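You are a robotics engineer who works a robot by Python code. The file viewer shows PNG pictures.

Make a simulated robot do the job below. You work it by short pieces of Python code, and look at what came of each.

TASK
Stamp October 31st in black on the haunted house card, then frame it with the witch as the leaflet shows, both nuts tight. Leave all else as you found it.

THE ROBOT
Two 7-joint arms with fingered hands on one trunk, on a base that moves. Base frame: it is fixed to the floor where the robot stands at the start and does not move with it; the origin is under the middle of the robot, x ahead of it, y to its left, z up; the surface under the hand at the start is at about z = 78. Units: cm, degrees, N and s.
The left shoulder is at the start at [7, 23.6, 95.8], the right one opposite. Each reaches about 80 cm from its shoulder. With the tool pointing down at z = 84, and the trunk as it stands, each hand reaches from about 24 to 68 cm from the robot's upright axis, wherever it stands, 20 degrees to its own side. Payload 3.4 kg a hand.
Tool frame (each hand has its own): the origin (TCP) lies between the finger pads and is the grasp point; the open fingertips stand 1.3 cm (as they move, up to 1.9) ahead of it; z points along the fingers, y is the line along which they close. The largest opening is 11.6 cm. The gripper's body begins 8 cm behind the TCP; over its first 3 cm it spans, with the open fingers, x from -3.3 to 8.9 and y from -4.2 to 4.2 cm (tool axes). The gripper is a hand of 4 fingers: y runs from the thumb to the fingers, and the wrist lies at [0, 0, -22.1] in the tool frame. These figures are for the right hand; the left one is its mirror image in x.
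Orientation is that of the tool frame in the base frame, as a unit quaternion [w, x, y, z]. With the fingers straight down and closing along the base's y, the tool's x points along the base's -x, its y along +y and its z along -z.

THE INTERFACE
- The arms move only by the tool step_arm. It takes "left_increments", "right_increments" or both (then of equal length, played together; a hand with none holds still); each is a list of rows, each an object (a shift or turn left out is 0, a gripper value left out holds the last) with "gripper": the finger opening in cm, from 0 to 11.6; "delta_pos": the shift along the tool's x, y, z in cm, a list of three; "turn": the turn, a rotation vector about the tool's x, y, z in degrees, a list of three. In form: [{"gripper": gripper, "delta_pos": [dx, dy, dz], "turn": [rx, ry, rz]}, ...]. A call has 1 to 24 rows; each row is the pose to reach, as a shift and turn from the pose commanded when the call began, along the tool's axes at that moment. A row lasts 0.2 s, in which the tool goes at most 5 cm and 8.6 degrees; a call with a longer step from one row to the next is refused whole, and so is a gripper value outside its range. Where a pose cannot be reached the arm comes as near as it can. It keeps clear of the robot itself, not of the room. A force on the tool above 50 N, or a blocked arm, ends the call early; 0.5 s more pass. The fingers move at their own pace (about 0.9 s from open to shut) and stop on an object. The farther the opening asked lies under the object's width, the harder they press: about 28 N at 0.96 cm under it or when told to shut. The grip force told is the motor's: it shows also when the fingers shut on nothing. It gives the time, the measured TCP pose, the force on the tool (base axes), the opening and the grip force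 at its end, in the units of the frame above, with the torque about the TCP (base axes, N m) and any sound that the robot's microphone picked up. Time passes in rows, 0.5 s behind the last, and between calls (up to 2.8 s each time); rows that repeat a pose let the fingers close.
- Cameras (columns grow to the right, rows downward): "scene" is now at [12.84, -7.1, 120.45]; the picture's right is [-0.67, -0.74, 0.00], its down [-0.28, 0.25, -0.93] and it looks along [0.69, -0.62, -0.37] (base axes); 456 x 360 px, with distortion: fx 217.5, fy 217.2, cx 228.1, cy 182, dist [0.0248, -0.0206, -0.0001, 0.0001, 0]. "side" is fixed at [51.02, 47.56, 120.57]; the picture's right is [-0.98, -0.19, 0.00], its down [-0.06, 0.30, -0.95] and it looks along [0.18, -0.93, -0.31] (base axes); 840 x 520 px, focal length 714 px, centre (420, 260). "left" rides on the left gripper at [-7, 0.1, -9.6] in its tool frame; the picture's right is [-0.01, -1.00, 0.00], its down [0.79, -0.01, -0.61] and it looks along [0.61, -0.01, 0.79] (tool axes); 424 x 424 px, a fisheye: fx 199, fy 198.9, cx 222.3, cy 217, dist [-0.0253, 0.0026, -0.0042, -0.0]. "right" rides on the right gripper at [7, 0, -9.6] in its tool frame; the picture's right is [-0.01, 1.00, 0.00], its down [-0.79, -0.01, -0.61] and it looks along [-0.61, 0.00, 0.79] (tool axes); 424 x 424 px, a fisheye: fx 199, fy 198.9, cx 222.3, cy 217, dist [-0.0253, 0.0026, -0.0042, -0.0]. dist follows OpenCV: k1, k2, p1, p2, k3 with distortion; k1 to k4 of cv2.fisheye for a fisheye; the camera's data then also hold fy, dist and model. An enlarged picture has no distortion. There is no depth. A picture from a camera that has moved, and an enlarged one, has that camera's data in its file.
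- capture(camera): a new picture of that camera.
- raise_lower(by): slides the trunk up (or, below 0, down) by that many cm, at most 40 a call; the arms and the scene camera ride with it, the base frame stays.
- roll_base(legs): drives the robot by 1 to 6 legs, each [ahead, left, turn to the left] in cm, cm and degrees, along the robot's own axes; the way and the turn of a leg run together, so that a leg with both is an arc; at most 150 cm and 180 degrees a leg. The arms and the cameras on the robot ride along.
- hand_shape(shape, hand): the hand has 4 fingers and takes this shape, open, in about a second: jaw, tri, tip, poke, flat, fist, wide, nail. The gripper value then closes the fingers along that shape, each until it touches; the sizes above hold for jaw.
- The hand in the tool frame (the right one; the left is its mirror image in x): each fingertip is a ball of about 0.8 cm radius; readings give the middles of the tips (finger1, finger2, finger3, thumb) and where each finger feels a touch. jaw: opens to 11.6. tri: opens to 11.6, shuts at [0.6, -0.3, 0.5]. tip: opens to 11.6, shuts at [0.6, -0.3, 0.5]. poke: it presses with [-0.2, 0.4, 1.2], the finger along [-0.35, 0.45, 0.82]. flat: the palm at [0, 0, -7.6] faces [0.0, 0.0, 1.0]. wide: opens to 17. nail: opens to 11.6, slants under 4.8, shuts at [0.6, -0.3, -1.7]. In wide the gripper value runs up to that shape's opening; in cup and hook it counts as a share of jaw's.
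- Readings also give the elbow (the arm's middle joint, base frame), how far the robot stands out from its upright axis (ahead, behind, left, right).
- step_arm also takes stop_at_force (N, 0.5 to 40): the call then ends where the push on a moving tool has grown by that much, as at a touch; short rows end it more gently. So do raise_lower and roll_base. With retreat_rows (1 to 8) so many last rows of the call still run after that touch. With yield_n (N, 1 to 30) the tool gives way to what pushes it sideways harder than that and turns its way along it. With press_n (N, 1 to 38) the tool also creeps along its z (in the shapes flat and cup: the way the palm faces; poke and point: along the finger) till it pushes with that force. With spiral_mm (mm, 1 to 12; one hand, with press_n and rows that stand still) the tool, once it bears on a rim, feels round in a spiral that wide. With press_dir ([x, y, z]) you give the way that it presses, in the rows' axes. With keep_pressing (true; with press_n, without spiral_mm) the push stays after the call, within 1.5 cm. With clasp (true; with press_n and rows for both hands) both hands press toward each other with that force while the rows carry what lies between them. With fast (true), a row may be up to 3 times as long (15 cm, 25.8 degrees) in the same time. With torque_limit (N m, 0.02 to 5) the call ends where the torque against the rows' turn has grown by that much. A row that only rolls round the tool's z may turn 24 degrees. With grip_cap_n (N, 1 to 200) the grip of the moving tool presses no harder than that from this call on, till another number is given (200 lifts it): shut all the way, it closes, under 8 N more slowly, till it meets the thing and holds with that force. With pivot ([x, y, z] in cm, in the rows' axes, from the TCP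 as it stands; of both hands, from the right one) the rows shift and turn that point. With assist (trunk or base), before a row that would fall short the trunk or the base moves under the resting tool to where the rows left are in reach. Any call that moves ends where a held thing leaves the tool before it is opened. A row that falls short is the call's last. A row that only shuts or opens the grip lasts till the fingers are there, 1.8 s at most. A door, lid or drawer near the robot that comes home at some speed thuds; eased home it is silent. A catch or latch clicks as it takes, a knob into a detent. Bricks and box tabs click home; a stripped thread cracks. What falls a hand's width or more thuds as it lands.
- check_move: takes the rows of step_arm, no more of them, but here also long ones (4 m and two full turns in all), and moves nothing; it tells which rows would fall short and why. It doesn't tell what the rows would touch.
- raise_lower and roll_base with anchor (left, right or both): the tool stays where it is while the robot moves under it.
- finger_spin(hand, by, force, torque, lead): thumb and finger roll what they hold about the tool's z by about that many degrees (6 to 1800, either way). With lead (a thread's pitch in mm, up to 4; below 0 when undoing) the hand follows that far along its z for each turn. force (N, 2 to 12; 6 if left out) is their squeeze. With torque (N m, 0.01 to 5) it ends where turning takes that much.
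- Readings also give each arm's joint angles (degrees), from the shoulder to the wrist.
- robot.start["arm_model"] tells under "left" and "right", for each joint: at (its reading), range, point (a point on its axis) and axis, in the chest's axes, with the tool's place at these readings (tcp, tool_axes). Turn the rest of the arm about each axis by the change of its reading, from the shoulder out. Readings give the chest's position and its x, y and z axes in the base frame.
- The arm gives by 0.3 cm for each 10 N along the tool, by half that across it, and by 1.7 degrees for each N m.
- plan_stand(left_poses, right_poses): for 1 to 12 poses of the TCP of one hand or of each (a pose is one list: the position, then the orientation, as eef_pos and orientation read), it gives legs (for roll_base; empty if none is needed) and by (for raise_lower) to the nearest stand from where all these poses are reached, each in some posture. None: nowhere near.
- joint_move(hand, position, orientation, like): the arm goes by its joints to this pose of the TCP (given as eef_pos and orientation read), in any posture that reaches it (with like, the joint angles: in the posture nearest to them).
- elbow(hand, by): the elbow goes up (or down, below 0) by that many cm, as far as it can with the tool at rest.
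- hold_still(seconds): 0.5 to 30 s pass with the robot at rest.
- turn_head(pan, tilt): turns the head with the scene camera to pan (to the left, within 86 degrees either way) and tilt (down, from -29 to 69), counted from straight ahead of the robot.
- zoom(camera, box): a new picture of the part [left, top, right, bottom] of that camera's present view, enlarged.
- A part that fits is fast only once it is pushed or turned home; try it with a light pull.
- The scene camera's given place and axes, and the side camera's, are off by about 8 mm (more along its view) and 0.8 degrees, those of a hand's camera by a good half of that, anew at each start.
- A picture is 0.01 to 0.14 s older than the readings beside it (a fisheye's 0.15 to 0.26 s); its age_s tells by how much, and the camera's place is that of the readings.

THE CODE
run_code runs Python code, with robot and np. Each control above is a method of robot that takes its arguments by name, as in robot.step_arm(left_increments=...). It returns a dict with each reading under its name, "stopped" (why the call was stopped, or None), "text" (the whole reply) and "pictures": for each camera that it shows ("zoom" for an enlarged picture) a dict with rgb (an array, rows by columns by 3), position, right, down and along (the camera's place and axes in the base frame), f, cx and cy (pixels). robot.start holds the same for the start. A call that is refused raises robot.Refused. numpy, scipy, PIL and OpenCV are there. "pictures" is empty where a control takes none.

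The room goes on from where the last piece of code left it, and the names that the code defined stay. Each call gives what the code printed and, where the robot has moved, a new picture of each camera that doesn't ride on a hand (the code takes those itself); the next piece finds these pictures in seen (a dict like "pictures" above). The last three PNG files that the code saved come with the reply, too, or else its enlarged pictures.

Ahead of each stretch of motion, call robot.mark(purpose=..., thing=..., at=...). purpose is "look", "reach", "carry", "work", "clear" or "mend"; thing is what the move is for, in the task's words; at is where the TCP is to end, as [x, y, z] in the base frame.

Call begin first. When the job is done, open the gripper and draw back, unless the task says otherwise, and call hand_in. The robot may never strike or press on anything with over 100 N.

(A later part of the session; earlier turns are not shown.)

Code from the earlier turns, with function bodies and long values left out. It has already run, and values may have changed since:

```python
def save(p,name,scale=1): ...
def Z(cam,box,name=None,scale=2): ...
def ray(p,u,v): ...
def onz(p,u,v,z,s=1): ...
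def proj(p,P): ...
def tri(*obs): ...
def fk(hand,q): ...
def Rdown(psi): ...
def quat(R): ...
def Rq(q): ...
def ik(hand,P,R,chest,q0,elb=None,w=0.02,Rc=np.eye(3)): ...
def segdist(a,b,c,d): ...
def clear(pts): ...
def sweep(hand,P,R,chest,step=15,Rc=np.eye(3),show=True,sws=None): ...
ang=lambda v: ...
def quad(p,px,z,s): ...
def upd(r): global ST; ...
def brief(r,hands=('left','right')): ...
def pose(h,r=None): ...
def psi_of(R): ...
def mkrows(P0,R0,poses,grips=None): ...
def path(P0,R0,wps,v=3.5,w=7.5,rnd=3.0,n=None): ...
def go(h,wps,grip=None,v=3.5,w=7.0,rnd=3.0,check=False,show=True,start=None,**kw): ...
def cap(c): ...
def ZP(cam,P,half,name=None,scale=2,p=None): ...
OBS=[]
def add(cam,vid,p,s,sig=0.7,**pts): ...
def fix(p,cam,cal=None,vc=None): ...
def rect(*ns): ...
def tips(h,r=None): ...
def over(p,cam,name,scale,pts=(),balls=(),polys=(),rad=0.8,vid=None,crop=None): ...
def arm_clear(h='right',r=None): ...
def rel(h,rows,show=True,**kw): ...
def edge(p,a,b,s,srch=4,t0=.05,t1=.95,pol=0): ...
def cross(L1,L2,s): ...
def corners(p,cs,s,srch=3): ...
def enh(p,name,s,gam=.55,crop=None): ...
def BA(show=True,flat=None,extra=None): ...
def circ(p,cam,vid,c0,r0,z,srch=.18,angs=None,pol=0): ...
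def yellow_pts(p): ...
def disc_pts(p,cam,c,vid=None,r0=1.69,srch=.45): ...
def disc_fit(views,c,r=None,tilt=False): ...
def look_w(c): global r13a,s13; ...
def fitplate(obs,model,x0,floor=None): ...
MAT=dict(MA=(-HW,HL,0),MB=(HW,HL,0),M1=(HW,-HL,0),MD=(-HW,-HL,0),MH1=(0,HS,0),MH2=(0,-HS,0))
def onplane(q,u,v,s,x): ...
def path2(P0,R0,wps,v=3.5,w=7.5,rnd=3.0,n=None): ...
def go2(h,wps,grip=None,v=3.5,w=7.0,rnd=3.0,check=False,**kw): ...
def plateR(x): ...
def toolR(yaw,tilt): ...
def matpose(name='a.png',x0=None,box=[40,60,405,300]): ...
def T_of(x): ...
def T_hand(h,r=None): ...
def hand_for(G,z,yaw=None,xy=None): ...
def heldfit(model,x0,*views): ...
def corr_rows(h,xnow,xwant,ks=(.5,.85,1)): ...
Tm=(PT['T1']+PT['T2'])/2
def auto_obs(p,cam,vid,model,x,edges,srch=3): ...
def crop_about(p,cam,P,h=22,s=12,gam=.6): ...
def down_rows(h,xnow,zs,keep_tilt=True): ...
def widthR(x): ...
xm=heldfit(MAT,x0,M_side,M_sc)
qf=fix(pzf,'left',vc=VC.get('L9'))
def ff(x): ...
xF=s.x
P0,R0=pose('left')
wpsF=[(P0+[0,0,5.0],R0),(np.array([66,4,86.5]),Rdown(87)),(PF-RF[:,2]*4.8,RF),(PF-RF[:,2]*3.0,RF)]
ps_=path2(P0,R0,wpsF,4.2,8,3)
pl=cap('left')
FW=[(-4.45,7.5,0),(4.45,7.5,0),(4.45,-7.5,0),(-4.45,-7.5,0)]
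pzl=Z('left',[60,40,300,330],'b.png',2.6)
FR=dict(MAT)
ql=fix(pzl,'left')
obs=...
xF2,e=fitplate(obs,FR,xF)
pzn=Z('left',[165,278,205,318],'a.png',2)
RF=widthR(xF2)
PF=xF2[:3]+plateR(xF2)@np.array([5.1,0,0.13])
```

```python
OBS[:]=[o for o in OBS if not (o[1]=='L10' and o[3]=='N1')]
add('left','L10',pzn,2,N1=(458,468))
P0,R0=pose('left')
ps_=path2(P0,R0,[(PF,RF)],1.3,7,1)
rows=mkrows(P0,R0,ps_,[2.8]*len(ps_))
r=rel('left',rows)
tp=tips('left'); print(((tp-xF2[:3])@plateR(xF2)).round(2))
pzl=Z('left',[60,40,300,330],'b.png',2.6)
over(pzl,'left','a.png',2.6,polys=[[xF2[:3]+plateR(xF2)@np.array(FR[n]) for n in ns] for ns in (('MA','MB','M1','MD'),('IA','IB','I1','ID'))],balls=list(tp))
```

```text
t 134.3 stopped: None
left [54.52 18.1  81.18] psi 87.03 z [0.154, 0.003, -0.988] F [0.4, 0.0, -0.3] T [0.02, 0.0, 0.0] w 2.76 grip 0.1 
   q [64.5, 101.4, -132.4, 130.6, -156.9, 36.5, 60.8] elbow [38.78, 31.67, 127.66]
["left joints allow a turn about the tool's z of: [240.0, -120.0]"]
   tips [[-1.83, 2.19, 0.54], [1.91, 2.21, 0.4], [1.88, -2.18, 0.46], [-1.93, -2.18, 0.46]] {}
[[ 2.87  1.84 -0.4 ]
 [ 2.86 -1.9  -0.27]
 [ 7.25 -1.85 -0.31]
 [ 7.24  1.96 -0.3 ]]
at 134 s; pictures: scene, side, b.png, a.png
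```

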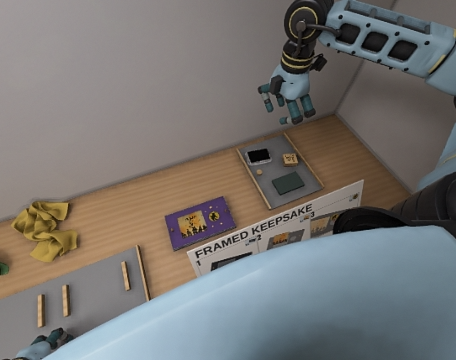

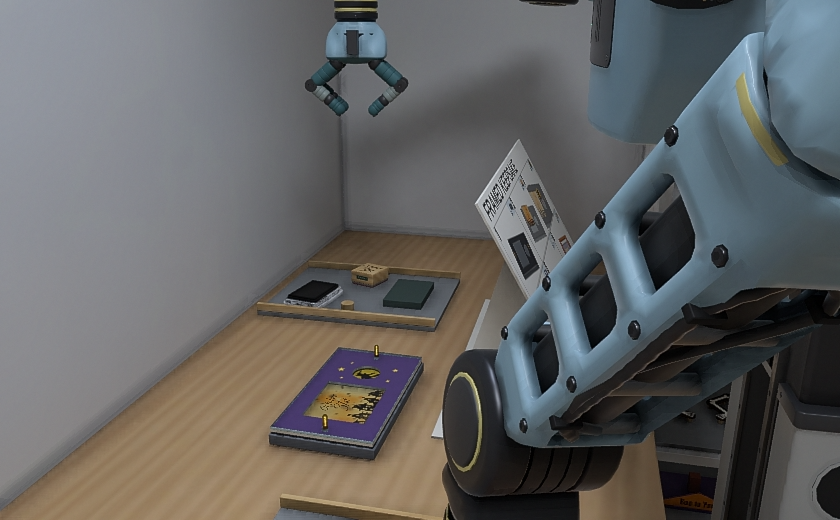

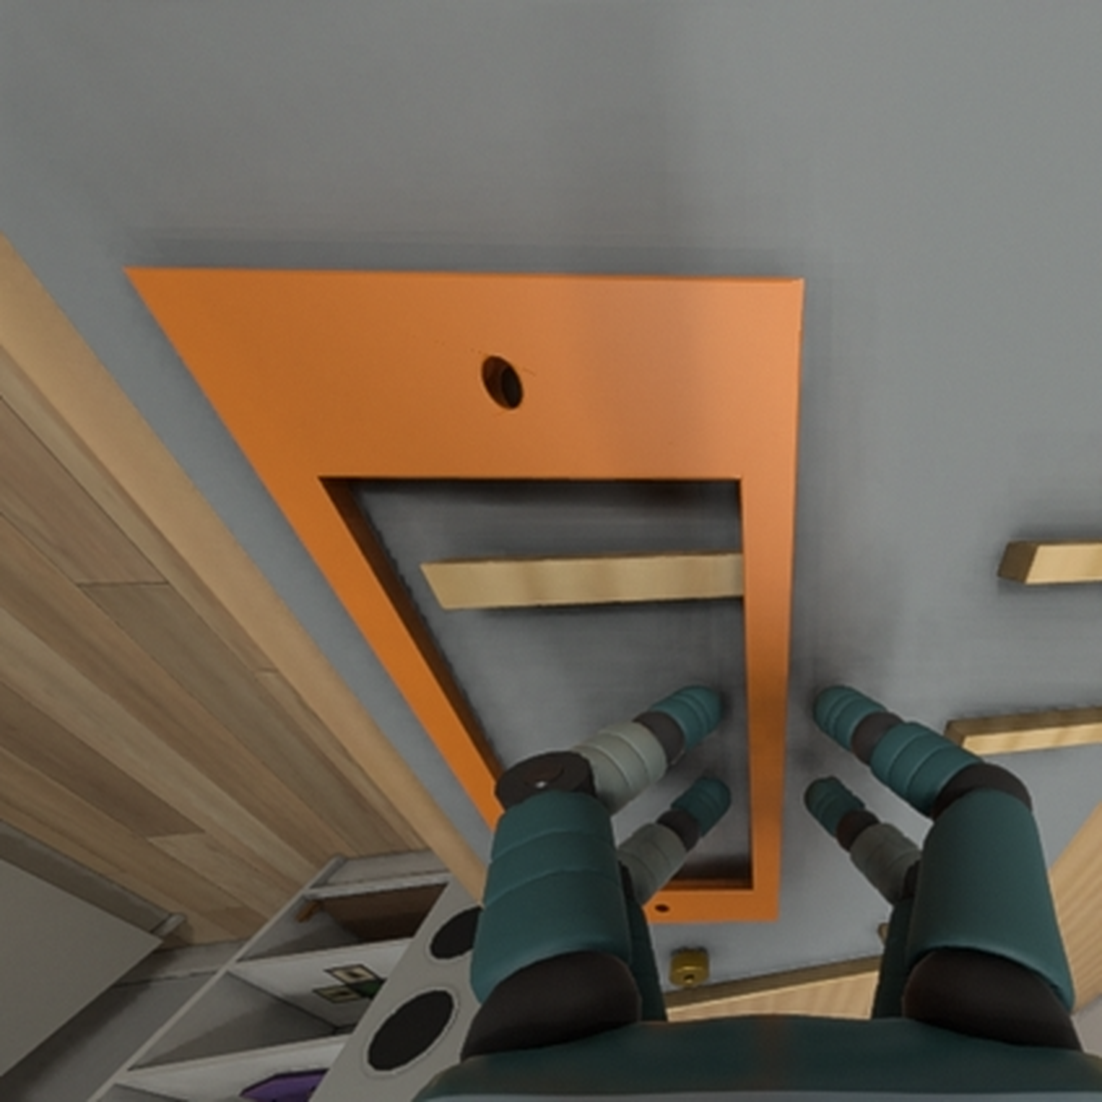

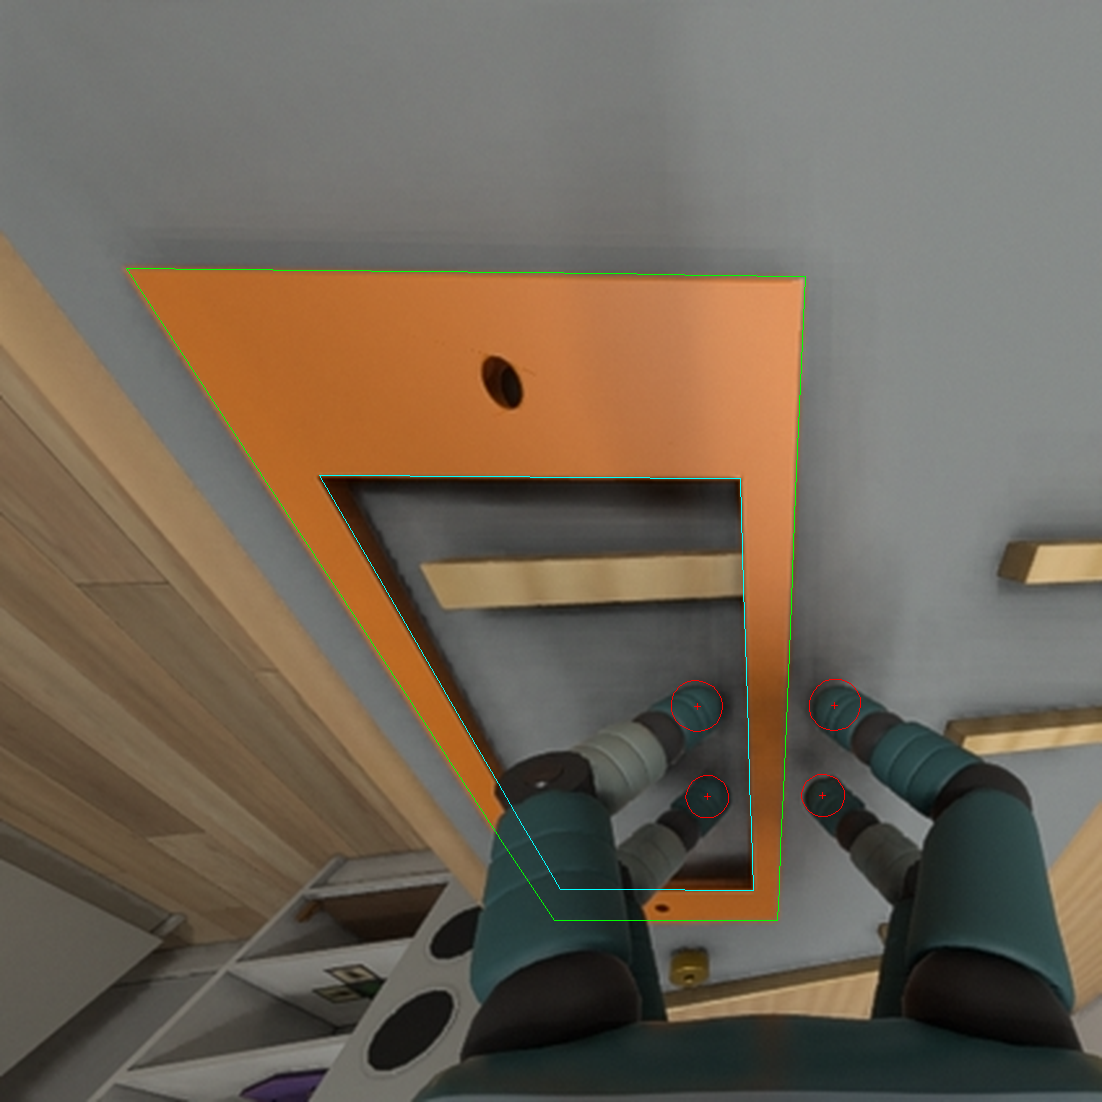

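```python
r=rel('left',[{'delta_pos':[0,0,.05],'gripper':0},{'delta_pos':[0,0,.05]},{'delta_pos':[0,0,.05]}],grip_cap_n=18)
tc=np.array([t for t in r['left_touch'] if t is not None]) if r.get('left_touch') else np.zeros((0,3))
ok=len(tc)==4 and np.all(np.abs(tc[:,2]-np.array(r['left_fingertips'])[:,2])<0.25) and r['left_width']>0.6
print('ok',ok)
if ok:
    robot.mark(purpose='carry',thing='orange frame',at=[77.1,-24.6,81.5])
    P0,R0=pose('left')
    r=rel('left',mkrows(P0,R0,[(P0+[0.0,0,dz],R0) for dz in (.4,1.1,1.9,2.5)]))
pzl=Z('left',[60,40,300,330],'b.png',2.6)
```

```text
t 136.0 stopped: None
left [54.46 17.99 81.02] psi 86.86 z [0.154, 0.003, -0.988] F [0.2, -1.3, 0.2] T [-0.01, 0.01, -0.04] w 0.64 grip 18.4 
   q [64.5, 101.3, -132.5, 130.5, -157.1, 36.4, 60.9] elbow [38.78, 31.67, 127.66]
["left joints allow a turn about the tool's z of: [240.0, -120.0]"]
   tips [[-1.94, 1.34, 0.53], [1.87, 1.29, 0.32], [1.93, -0.9, 0.36], [-1.83, -0.87, 0.4]] {'left_touch': [[-1.92, 0.78, 0.48], [1.87, 0.84, 0.37], [1.92, -0.41, 0.35], [-1.87, -0.39, 0.38]]}
ok True
t 137.2 stopped: None
left [54.48 18.01 83.6 ] psi 87.03 z [0.154, 0.003, -0.988] F [-0.1, -0.1, -0.4] T [0.0, -0.05, 0.0] w 0.64 grip 17.8 
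   q [62.8, 107.0, -127.7, 135.1, -151.9, 38.5, 54.2] elbow [36.61, 31.55, 129.22]
["left joints allow a turn about the tool's z of: [250.0, -130.0]"]
   tips [[-1.94, 1.34, 0.53], [1.87, 1.29, 0.32], [1.93, -0.9, 0.36], [-1.83, -0.87, 0.4]] {'left_touch': [[-1.89, 0.85, 0.59], [1.91, 0.83, 0.39], [1.83, -0.38, 0.37], [-1.97, -0.47, 0.41]]}
at 137 s; pictures: scene, side, b.png
```

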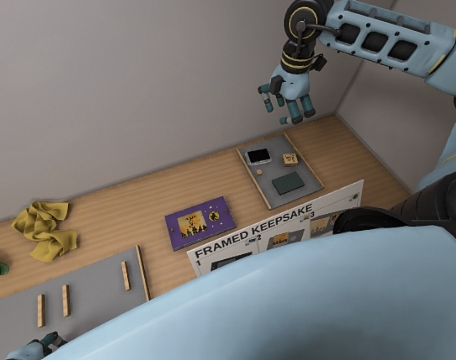

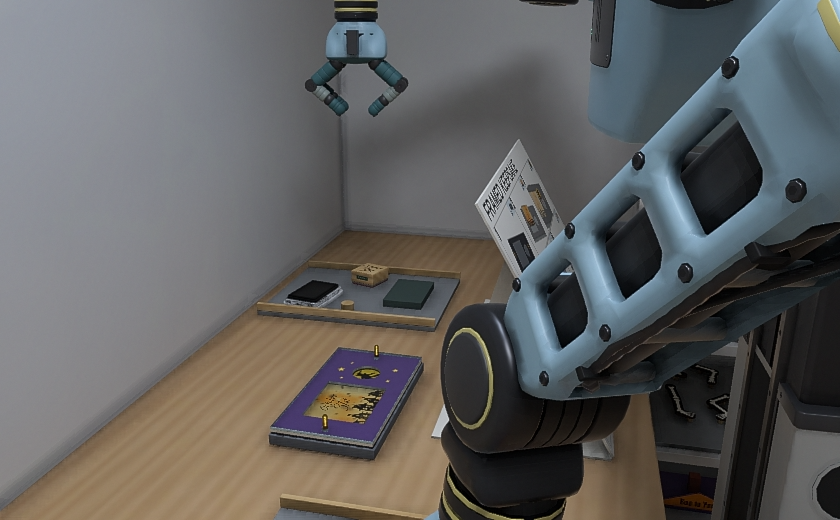

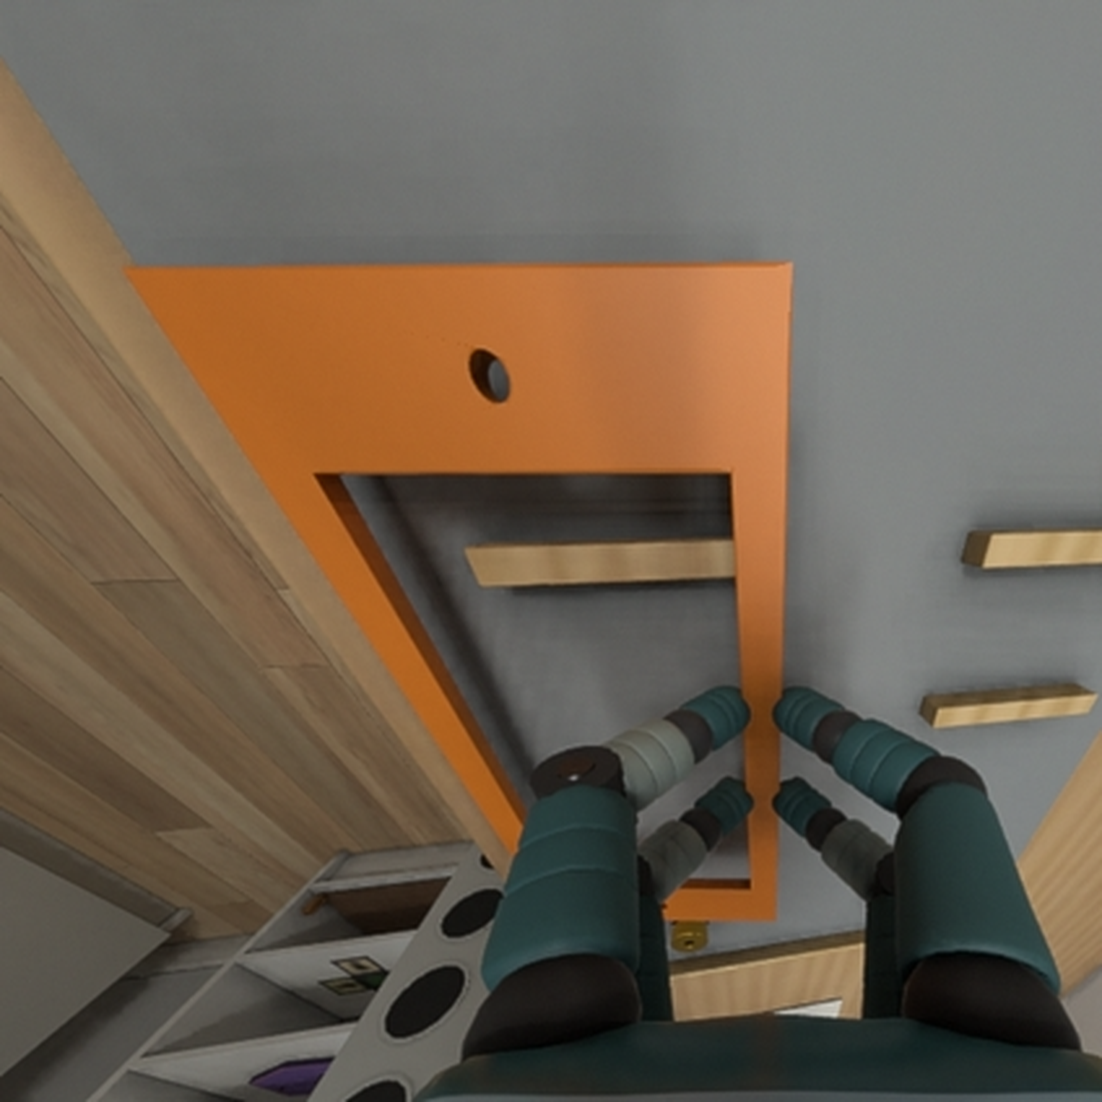

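```python
ql=fix(pzl,'left')
obs=[(ql,n,u,v,2.6) for n,(u,v) in dict(MA=(125,267),MB=(792,263),M1=(775,920),MH1=(490,376),IA=(314,473),IB=(731,473),I1=(750,888)).items()]
xg,e=fitplate(obs,FR,xF2+[0,0,2.5,0,0,0]); print(xg,e)
GF=np.linalg.inv(T_hand('left'))@T_of(xg); print(GF.round(3))
Pt,Rt=hand_for(GF,83.2,xy=Tm[:2]+[0.1,0.1])
P0,R0=pose('left')
wps=[(P0+[2.5,0,1.8],R0),(np.array([72,8,86.]),Rt),(np.array([77,-10,86.]),Rt),(Pt+[0,0,2.2],Rt),(Pt,Rt)]
go2('left',wps,v=3.2,w=6,rnd=3,check=True); print(Pt)
```

```text
[49.39 18.35 82.57  0.66 -9.84 -2.94] 0.24
[[-0.   -1.    0.   -0.07]
 [-1.    0.    0.02  5.2 ]
 [-0.02 -0.   -1.    0.24]
 [ 0.    0.    0.    1.  ]]
20 every row is in reach
left fingertips at the last pose, as now bent (base frame): [[76.0, -22.7, 82.8], [75.8, -26.5, 82.9], [78.0, -26.6, 82.9], [78.2, -22.8, 82.9]]
[ 77.29 -24.57  83.35]
at 137 s; pictures: scene, side
```

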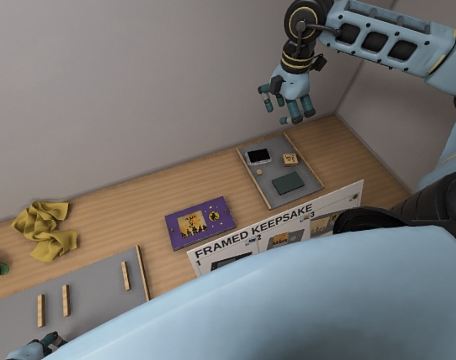

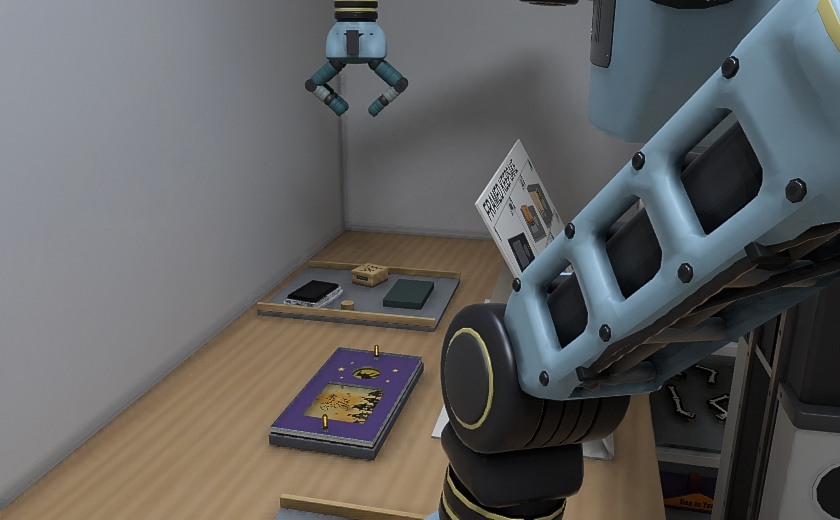

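```python
ps_=path2(P0,R0,wps,3.2,6,3)
r=rel('left',mkrows(P0,R0,ps_)); print('clear',arm_clear('left'))
pzl=Z('left',[60,40,300,330],'a.png',2.6)
pzd=ZP('side',[72,-24,81.5],100,'b.png',1.5); pzs=ZP('scene',[72,-24,81.5],40,'c.png',2.5)
```

```text
t 142.4 stopped: None
left [ 77.29 -24.87  83.28] psi 85.70 z [-0.017, 0.003, -1.0] F [0.5, -0.8, -0.8] T [-0.02, 0.0, 0.02] w 0.63 grip 17.9 
   q [65.7, 1.8, -100.4, 70.4, -109.5, 72.5, 70.1] elbow [66.98, 2.26, 115.99]
["left joints allow a turn about the tool's z of: [240.0, -120.0]"]
   tips [[-1.94, 1.34, 0.53], [1.87, 1.29, 0.32], [1.93, -0.9, 0.36], [-1.83, -0.87, 0.4]] {'left_touch': [[-1.91, 0.85, 0.54], [1.85, 0.77, 0.4], [1.88, -0.48, 0.33], [-1.86, -0.37, 0.42]]}
clear 17.4
at 142 s; pictures: scene, side, a.png, b.png, c.png
```

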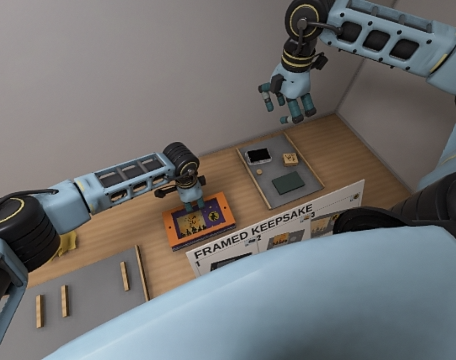

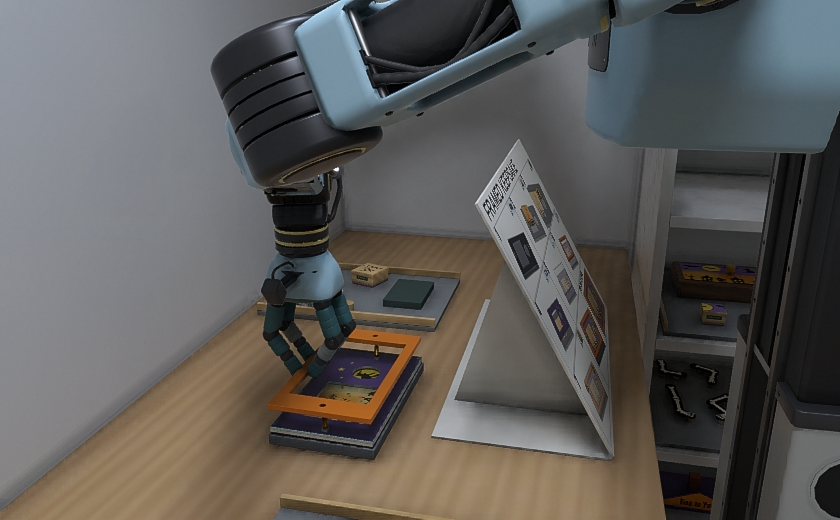

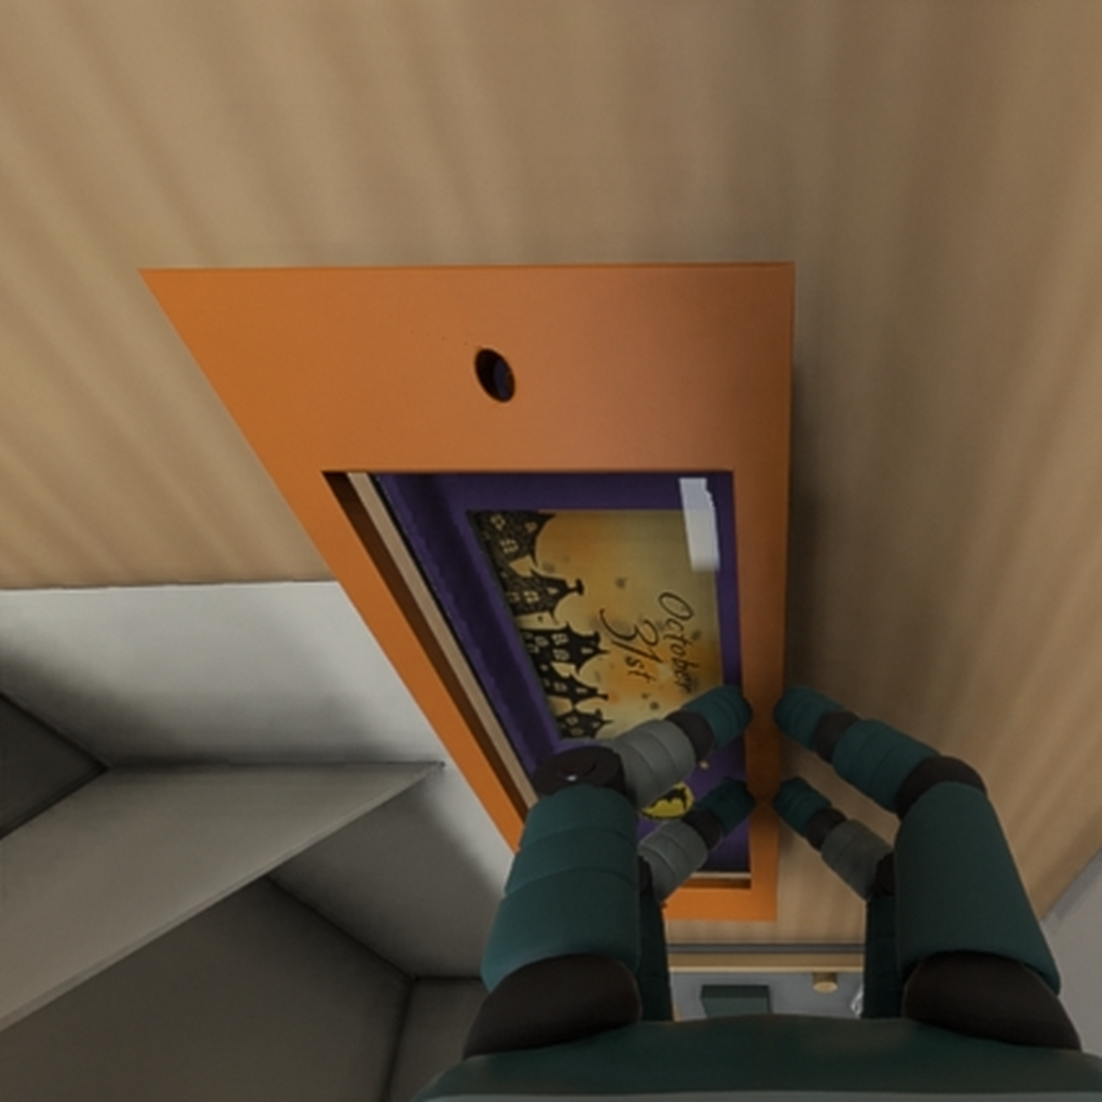

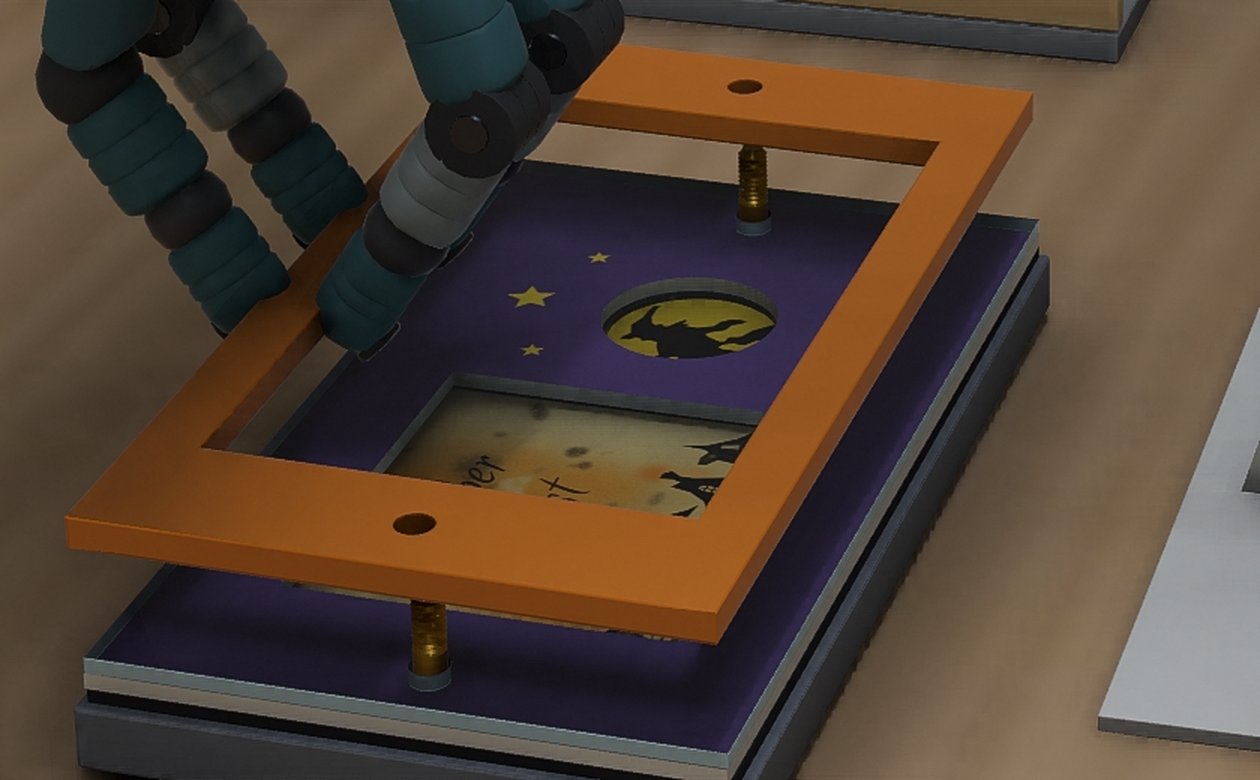

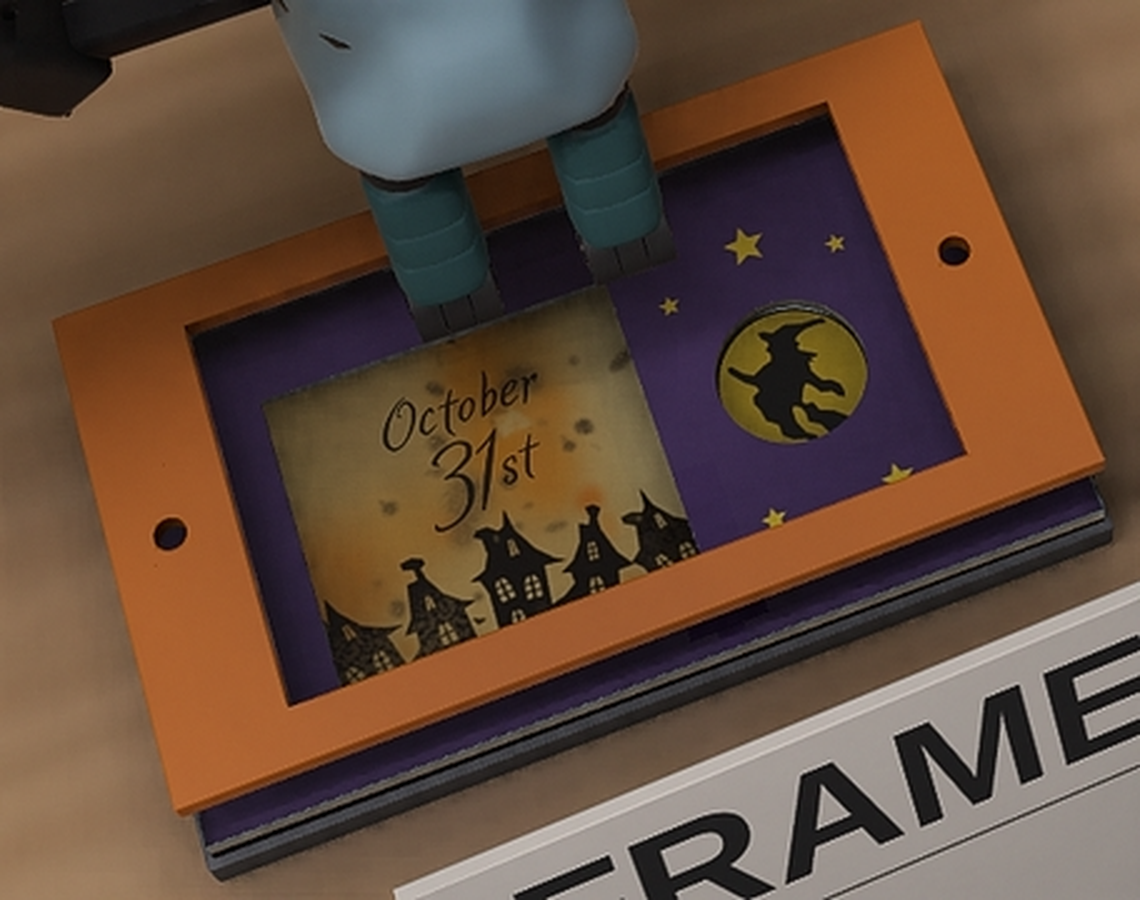

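```python
x0=np.array([72,-24.24,82.9,0,0,-3.94])
V_side=(pzd,'side',None,1.5,dict(MB=(65,517),MA=(717,612),MD=(1033,92),MH1=(414.5,524),MH2=(745,87),IB=(202,447),ID=(940,142),IA=(700,517)))
V_sc=(pzs,'scene',None,2.5,dict(MB=(52,322),M1=(919,20),MD=(1103,461),MA=(175,809),MH1=(170,534),MH2=(954,251),IB=(184,325),I1=(827,101),ID=(968,454),IA=(288,707)))
xa=heldfit(FR,x0,V_side,V_sc); heldfit(FR,x0,V_side); heldfit(FR,x0,V_sc)
print((proj(fix(pzs,'scene'),[xm[:3]+plateR(xm)@np.array(p) for p in (MAT['MA'],MAT['MD'],MAT['MW1'])])+.5)*2.5-.5)
pz_=Z('side',[520,230,640,440],'a.png',1.5)
```

```text
[ 72.13 -24.22  82.93  -0.66  -0.35  -4.12] rms 0.55 | hole1-stud [0.17 0.   1.12] hole2-stud [0.11 0.03 1.32]
[ 72.06 -24.01  83.04  -0.56  -0.34  -4.07] rms 0.5 | hole1-stud [0.1  0.21 1.23] hole2-stud [0.05 0.24 1.41]
[ 72.14 -24.22  82.97  -0.59  -0.12  -4.12] rms 0.31 | hole1-stud [0.18 0.   1.16] hole2-stud [0.12 0.03 1.35]
[[ 209.68  851.22]
 [1103.01  514.57]
 [ 346.26  700.97]]
at 142 s; pictures: a.png
```

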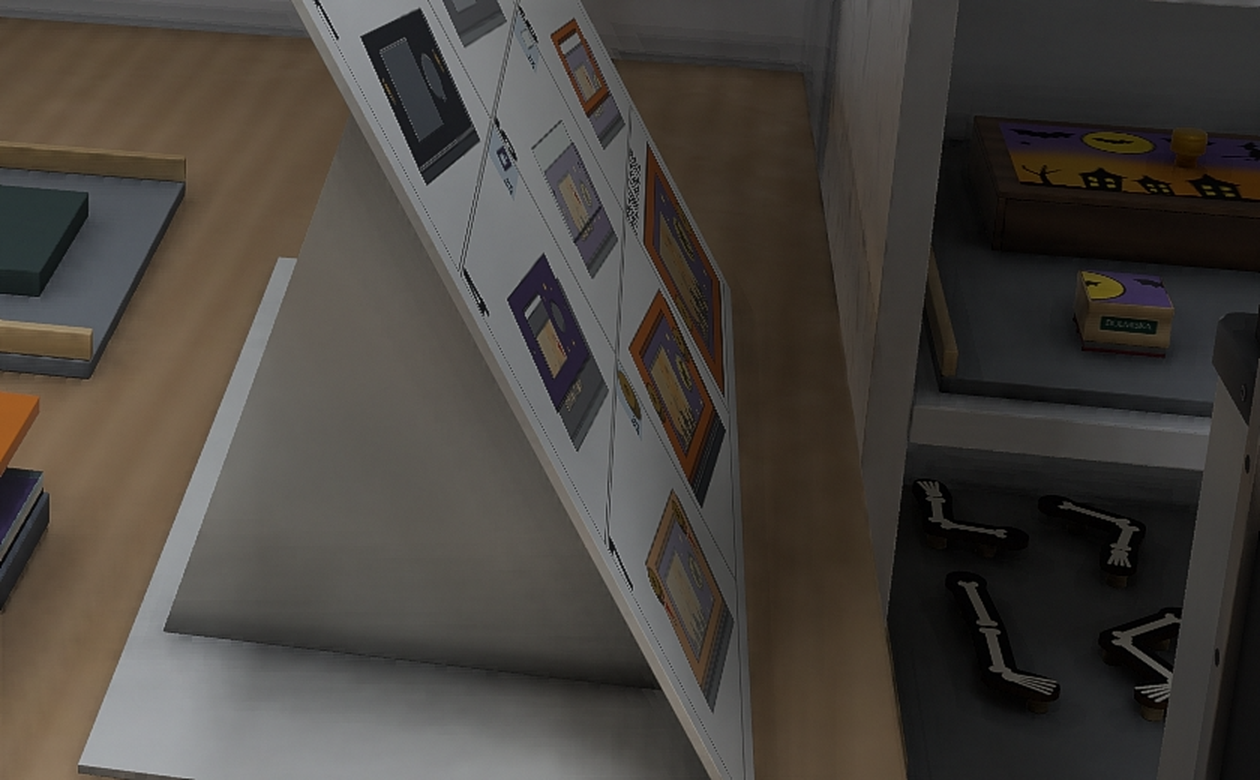

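```python
xnow=np.array([72.13,-24.22,82.93,-0.62,-0.3,-4.12]); xw=np.array([72.0,-24.23,82.5,0,0,-4.1])
r=rel('left',corr_rows('left',xnow,xw))
pzd=ZP('side',[72,-24,81.5],100,'b.png',1.5); pzs=ZP('scene',[72,-24,81.5],40,'c.png',2.5)
```

```text
shift [0.02 0.12 0.46] turn [-0.3  -0.62 -0.03]
t 143.3 stopped: None
left [ 77.1  -24.73  82.88] psi 85.87 z [-0.022, 0.015, -1.0] F [0.2, 0.0, -0.3] T [0.02, -0.04, -0.01] w 0.63 grip 18.2 
   q [65.3, 1.1, -100.7, 69.3, -109.3, 72.7, 69.8] elbow [67.0, 1.82, 115.49]
["left joints allow a turn about the tool's z of: [240.0, -120.0]"]
   tips [[-1.94, 1.34, 0.53], [1.87, 1.29, 0.32], [1.93, -0.9, 0.36], [-1.83, -0.87, 0.4]] {'left_touch': [[-1.88, 0.85, 0.49], [1.82, 0.79, 0.37], [1.89, -0.35, 0.38], [-1.79, -0.34, 0.47]]}
at 143 s; pictures: scene, side, b.png, c.png
```

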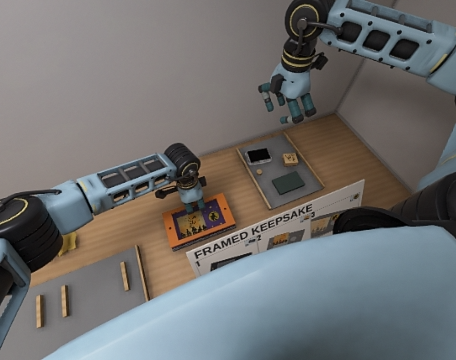

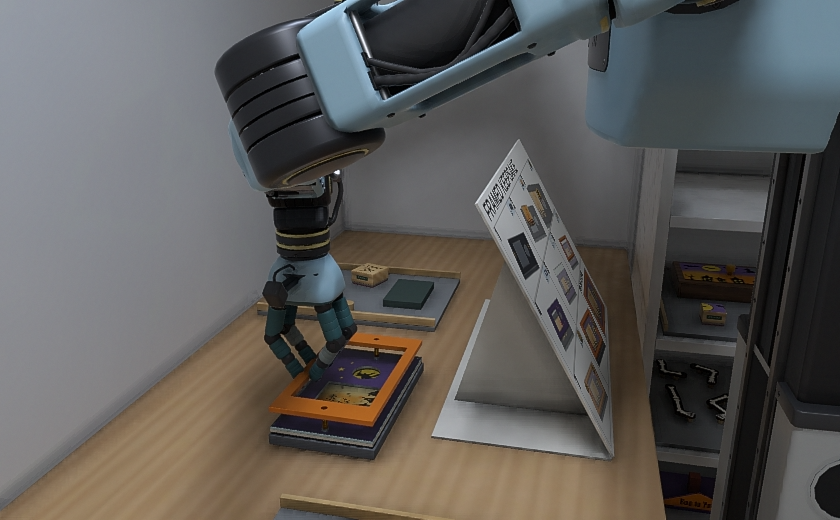

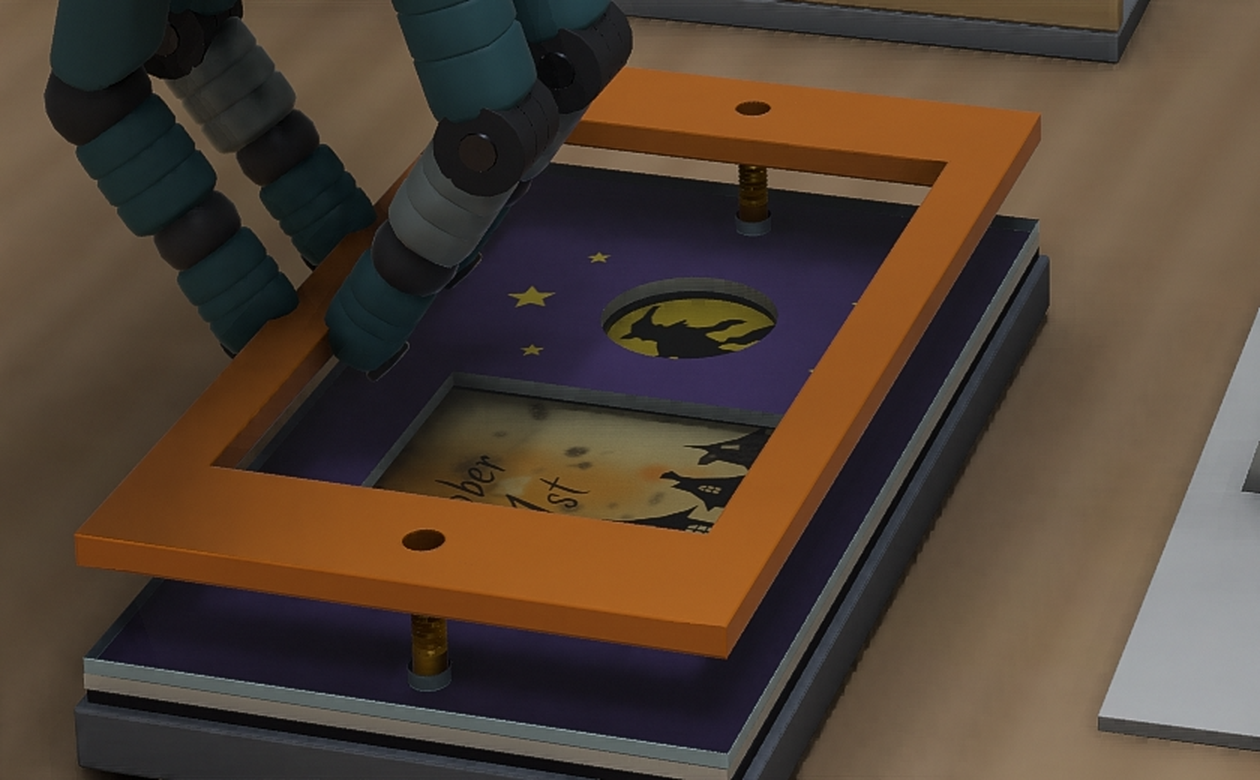

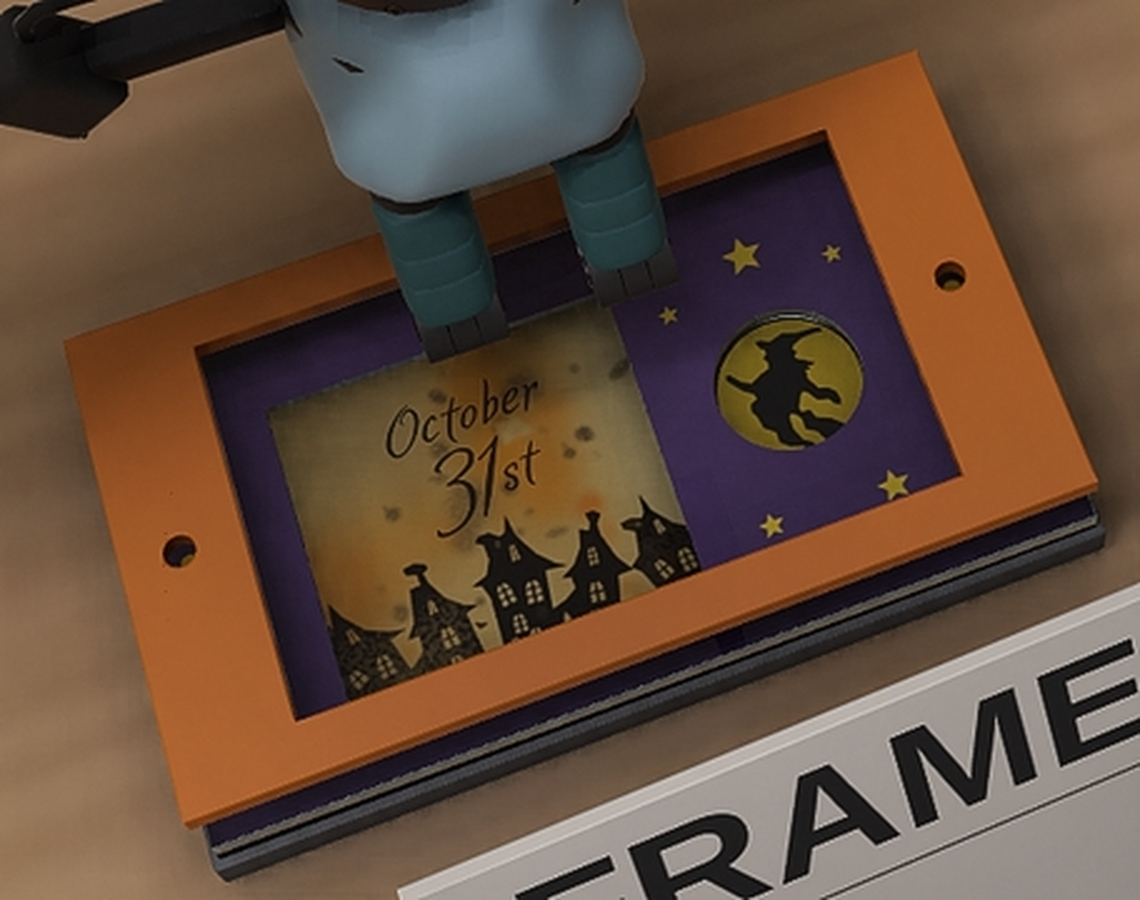

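```python
V_side=(pzd,'side',None,1.5,dict(MB=(75,535),MA=(726,626),MD=(1041,114),MH1=(423.5,540),MH2=(753,108),IB=(211,465),ID=(947,161),IA=(708,533)))
V_sc=(pzs,'scene',None,2.5,dict(MB=(64,342),M1=(917,50),MD=(1098,483),MA=(186,822),MH1=(179,552),MH2=(950,276),IB=(194,347),I1=(824,129),ID=(961,475),IA=(297,720)))
xa=heldfit(FR,x0,V_side,V_sc)
if np.abs(xa[:2]-Tm[:2]).max()<0.12:
    r=rel('left',down_rows('left',xa,[82.35,82.2,82.0,81.8,81.6,81.42]),stop_at_force=4)
    pzd=ZP('side',[72,-24,81.5],100,'b.png',1.5); pzs=ZP('scene',[72,-24,81.5],40,'c.png',2.5)
```

```text
[ 71.96 -24.18  82.58  -0.08   0.01  -4.15] rms 0.5 | hole1-stud [0.01 0.05 0.85] hole2-stud [-0.06  0.07  0.87]
t 145.0 stopped: None
left [ 77.05 -24.67  81.71] psi 85.71 z [-0.019, 0.018, -1.0] F [0.7, -0.2, -0.6] T [-0.03, -0.04, 0.02] w 0.63 grip 17.9 
   q [64.1, 0.2, -101.3, 67.0, -109.9, 71.6, 69.1] elbow [66.79, 1.37, 115.05]
["left joints allow a turn about the tool's z of: [240.0, -110.0]"]
   tips [[-1.94, 1.34, 0.53], [1.87, 1.29, 0.32], [1.93, -0.9, 0.36], [-1.83, -0.87, 0.4]] {'left_touch': [[-1.97, 0.93, 0.54], [1.9, 0.76, 0.46], [1.91, -0.45, 0.43], [-1.87, -0.44, 0.53]]}
at 145 s; pictures: scene, side, b.png, c.png
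```

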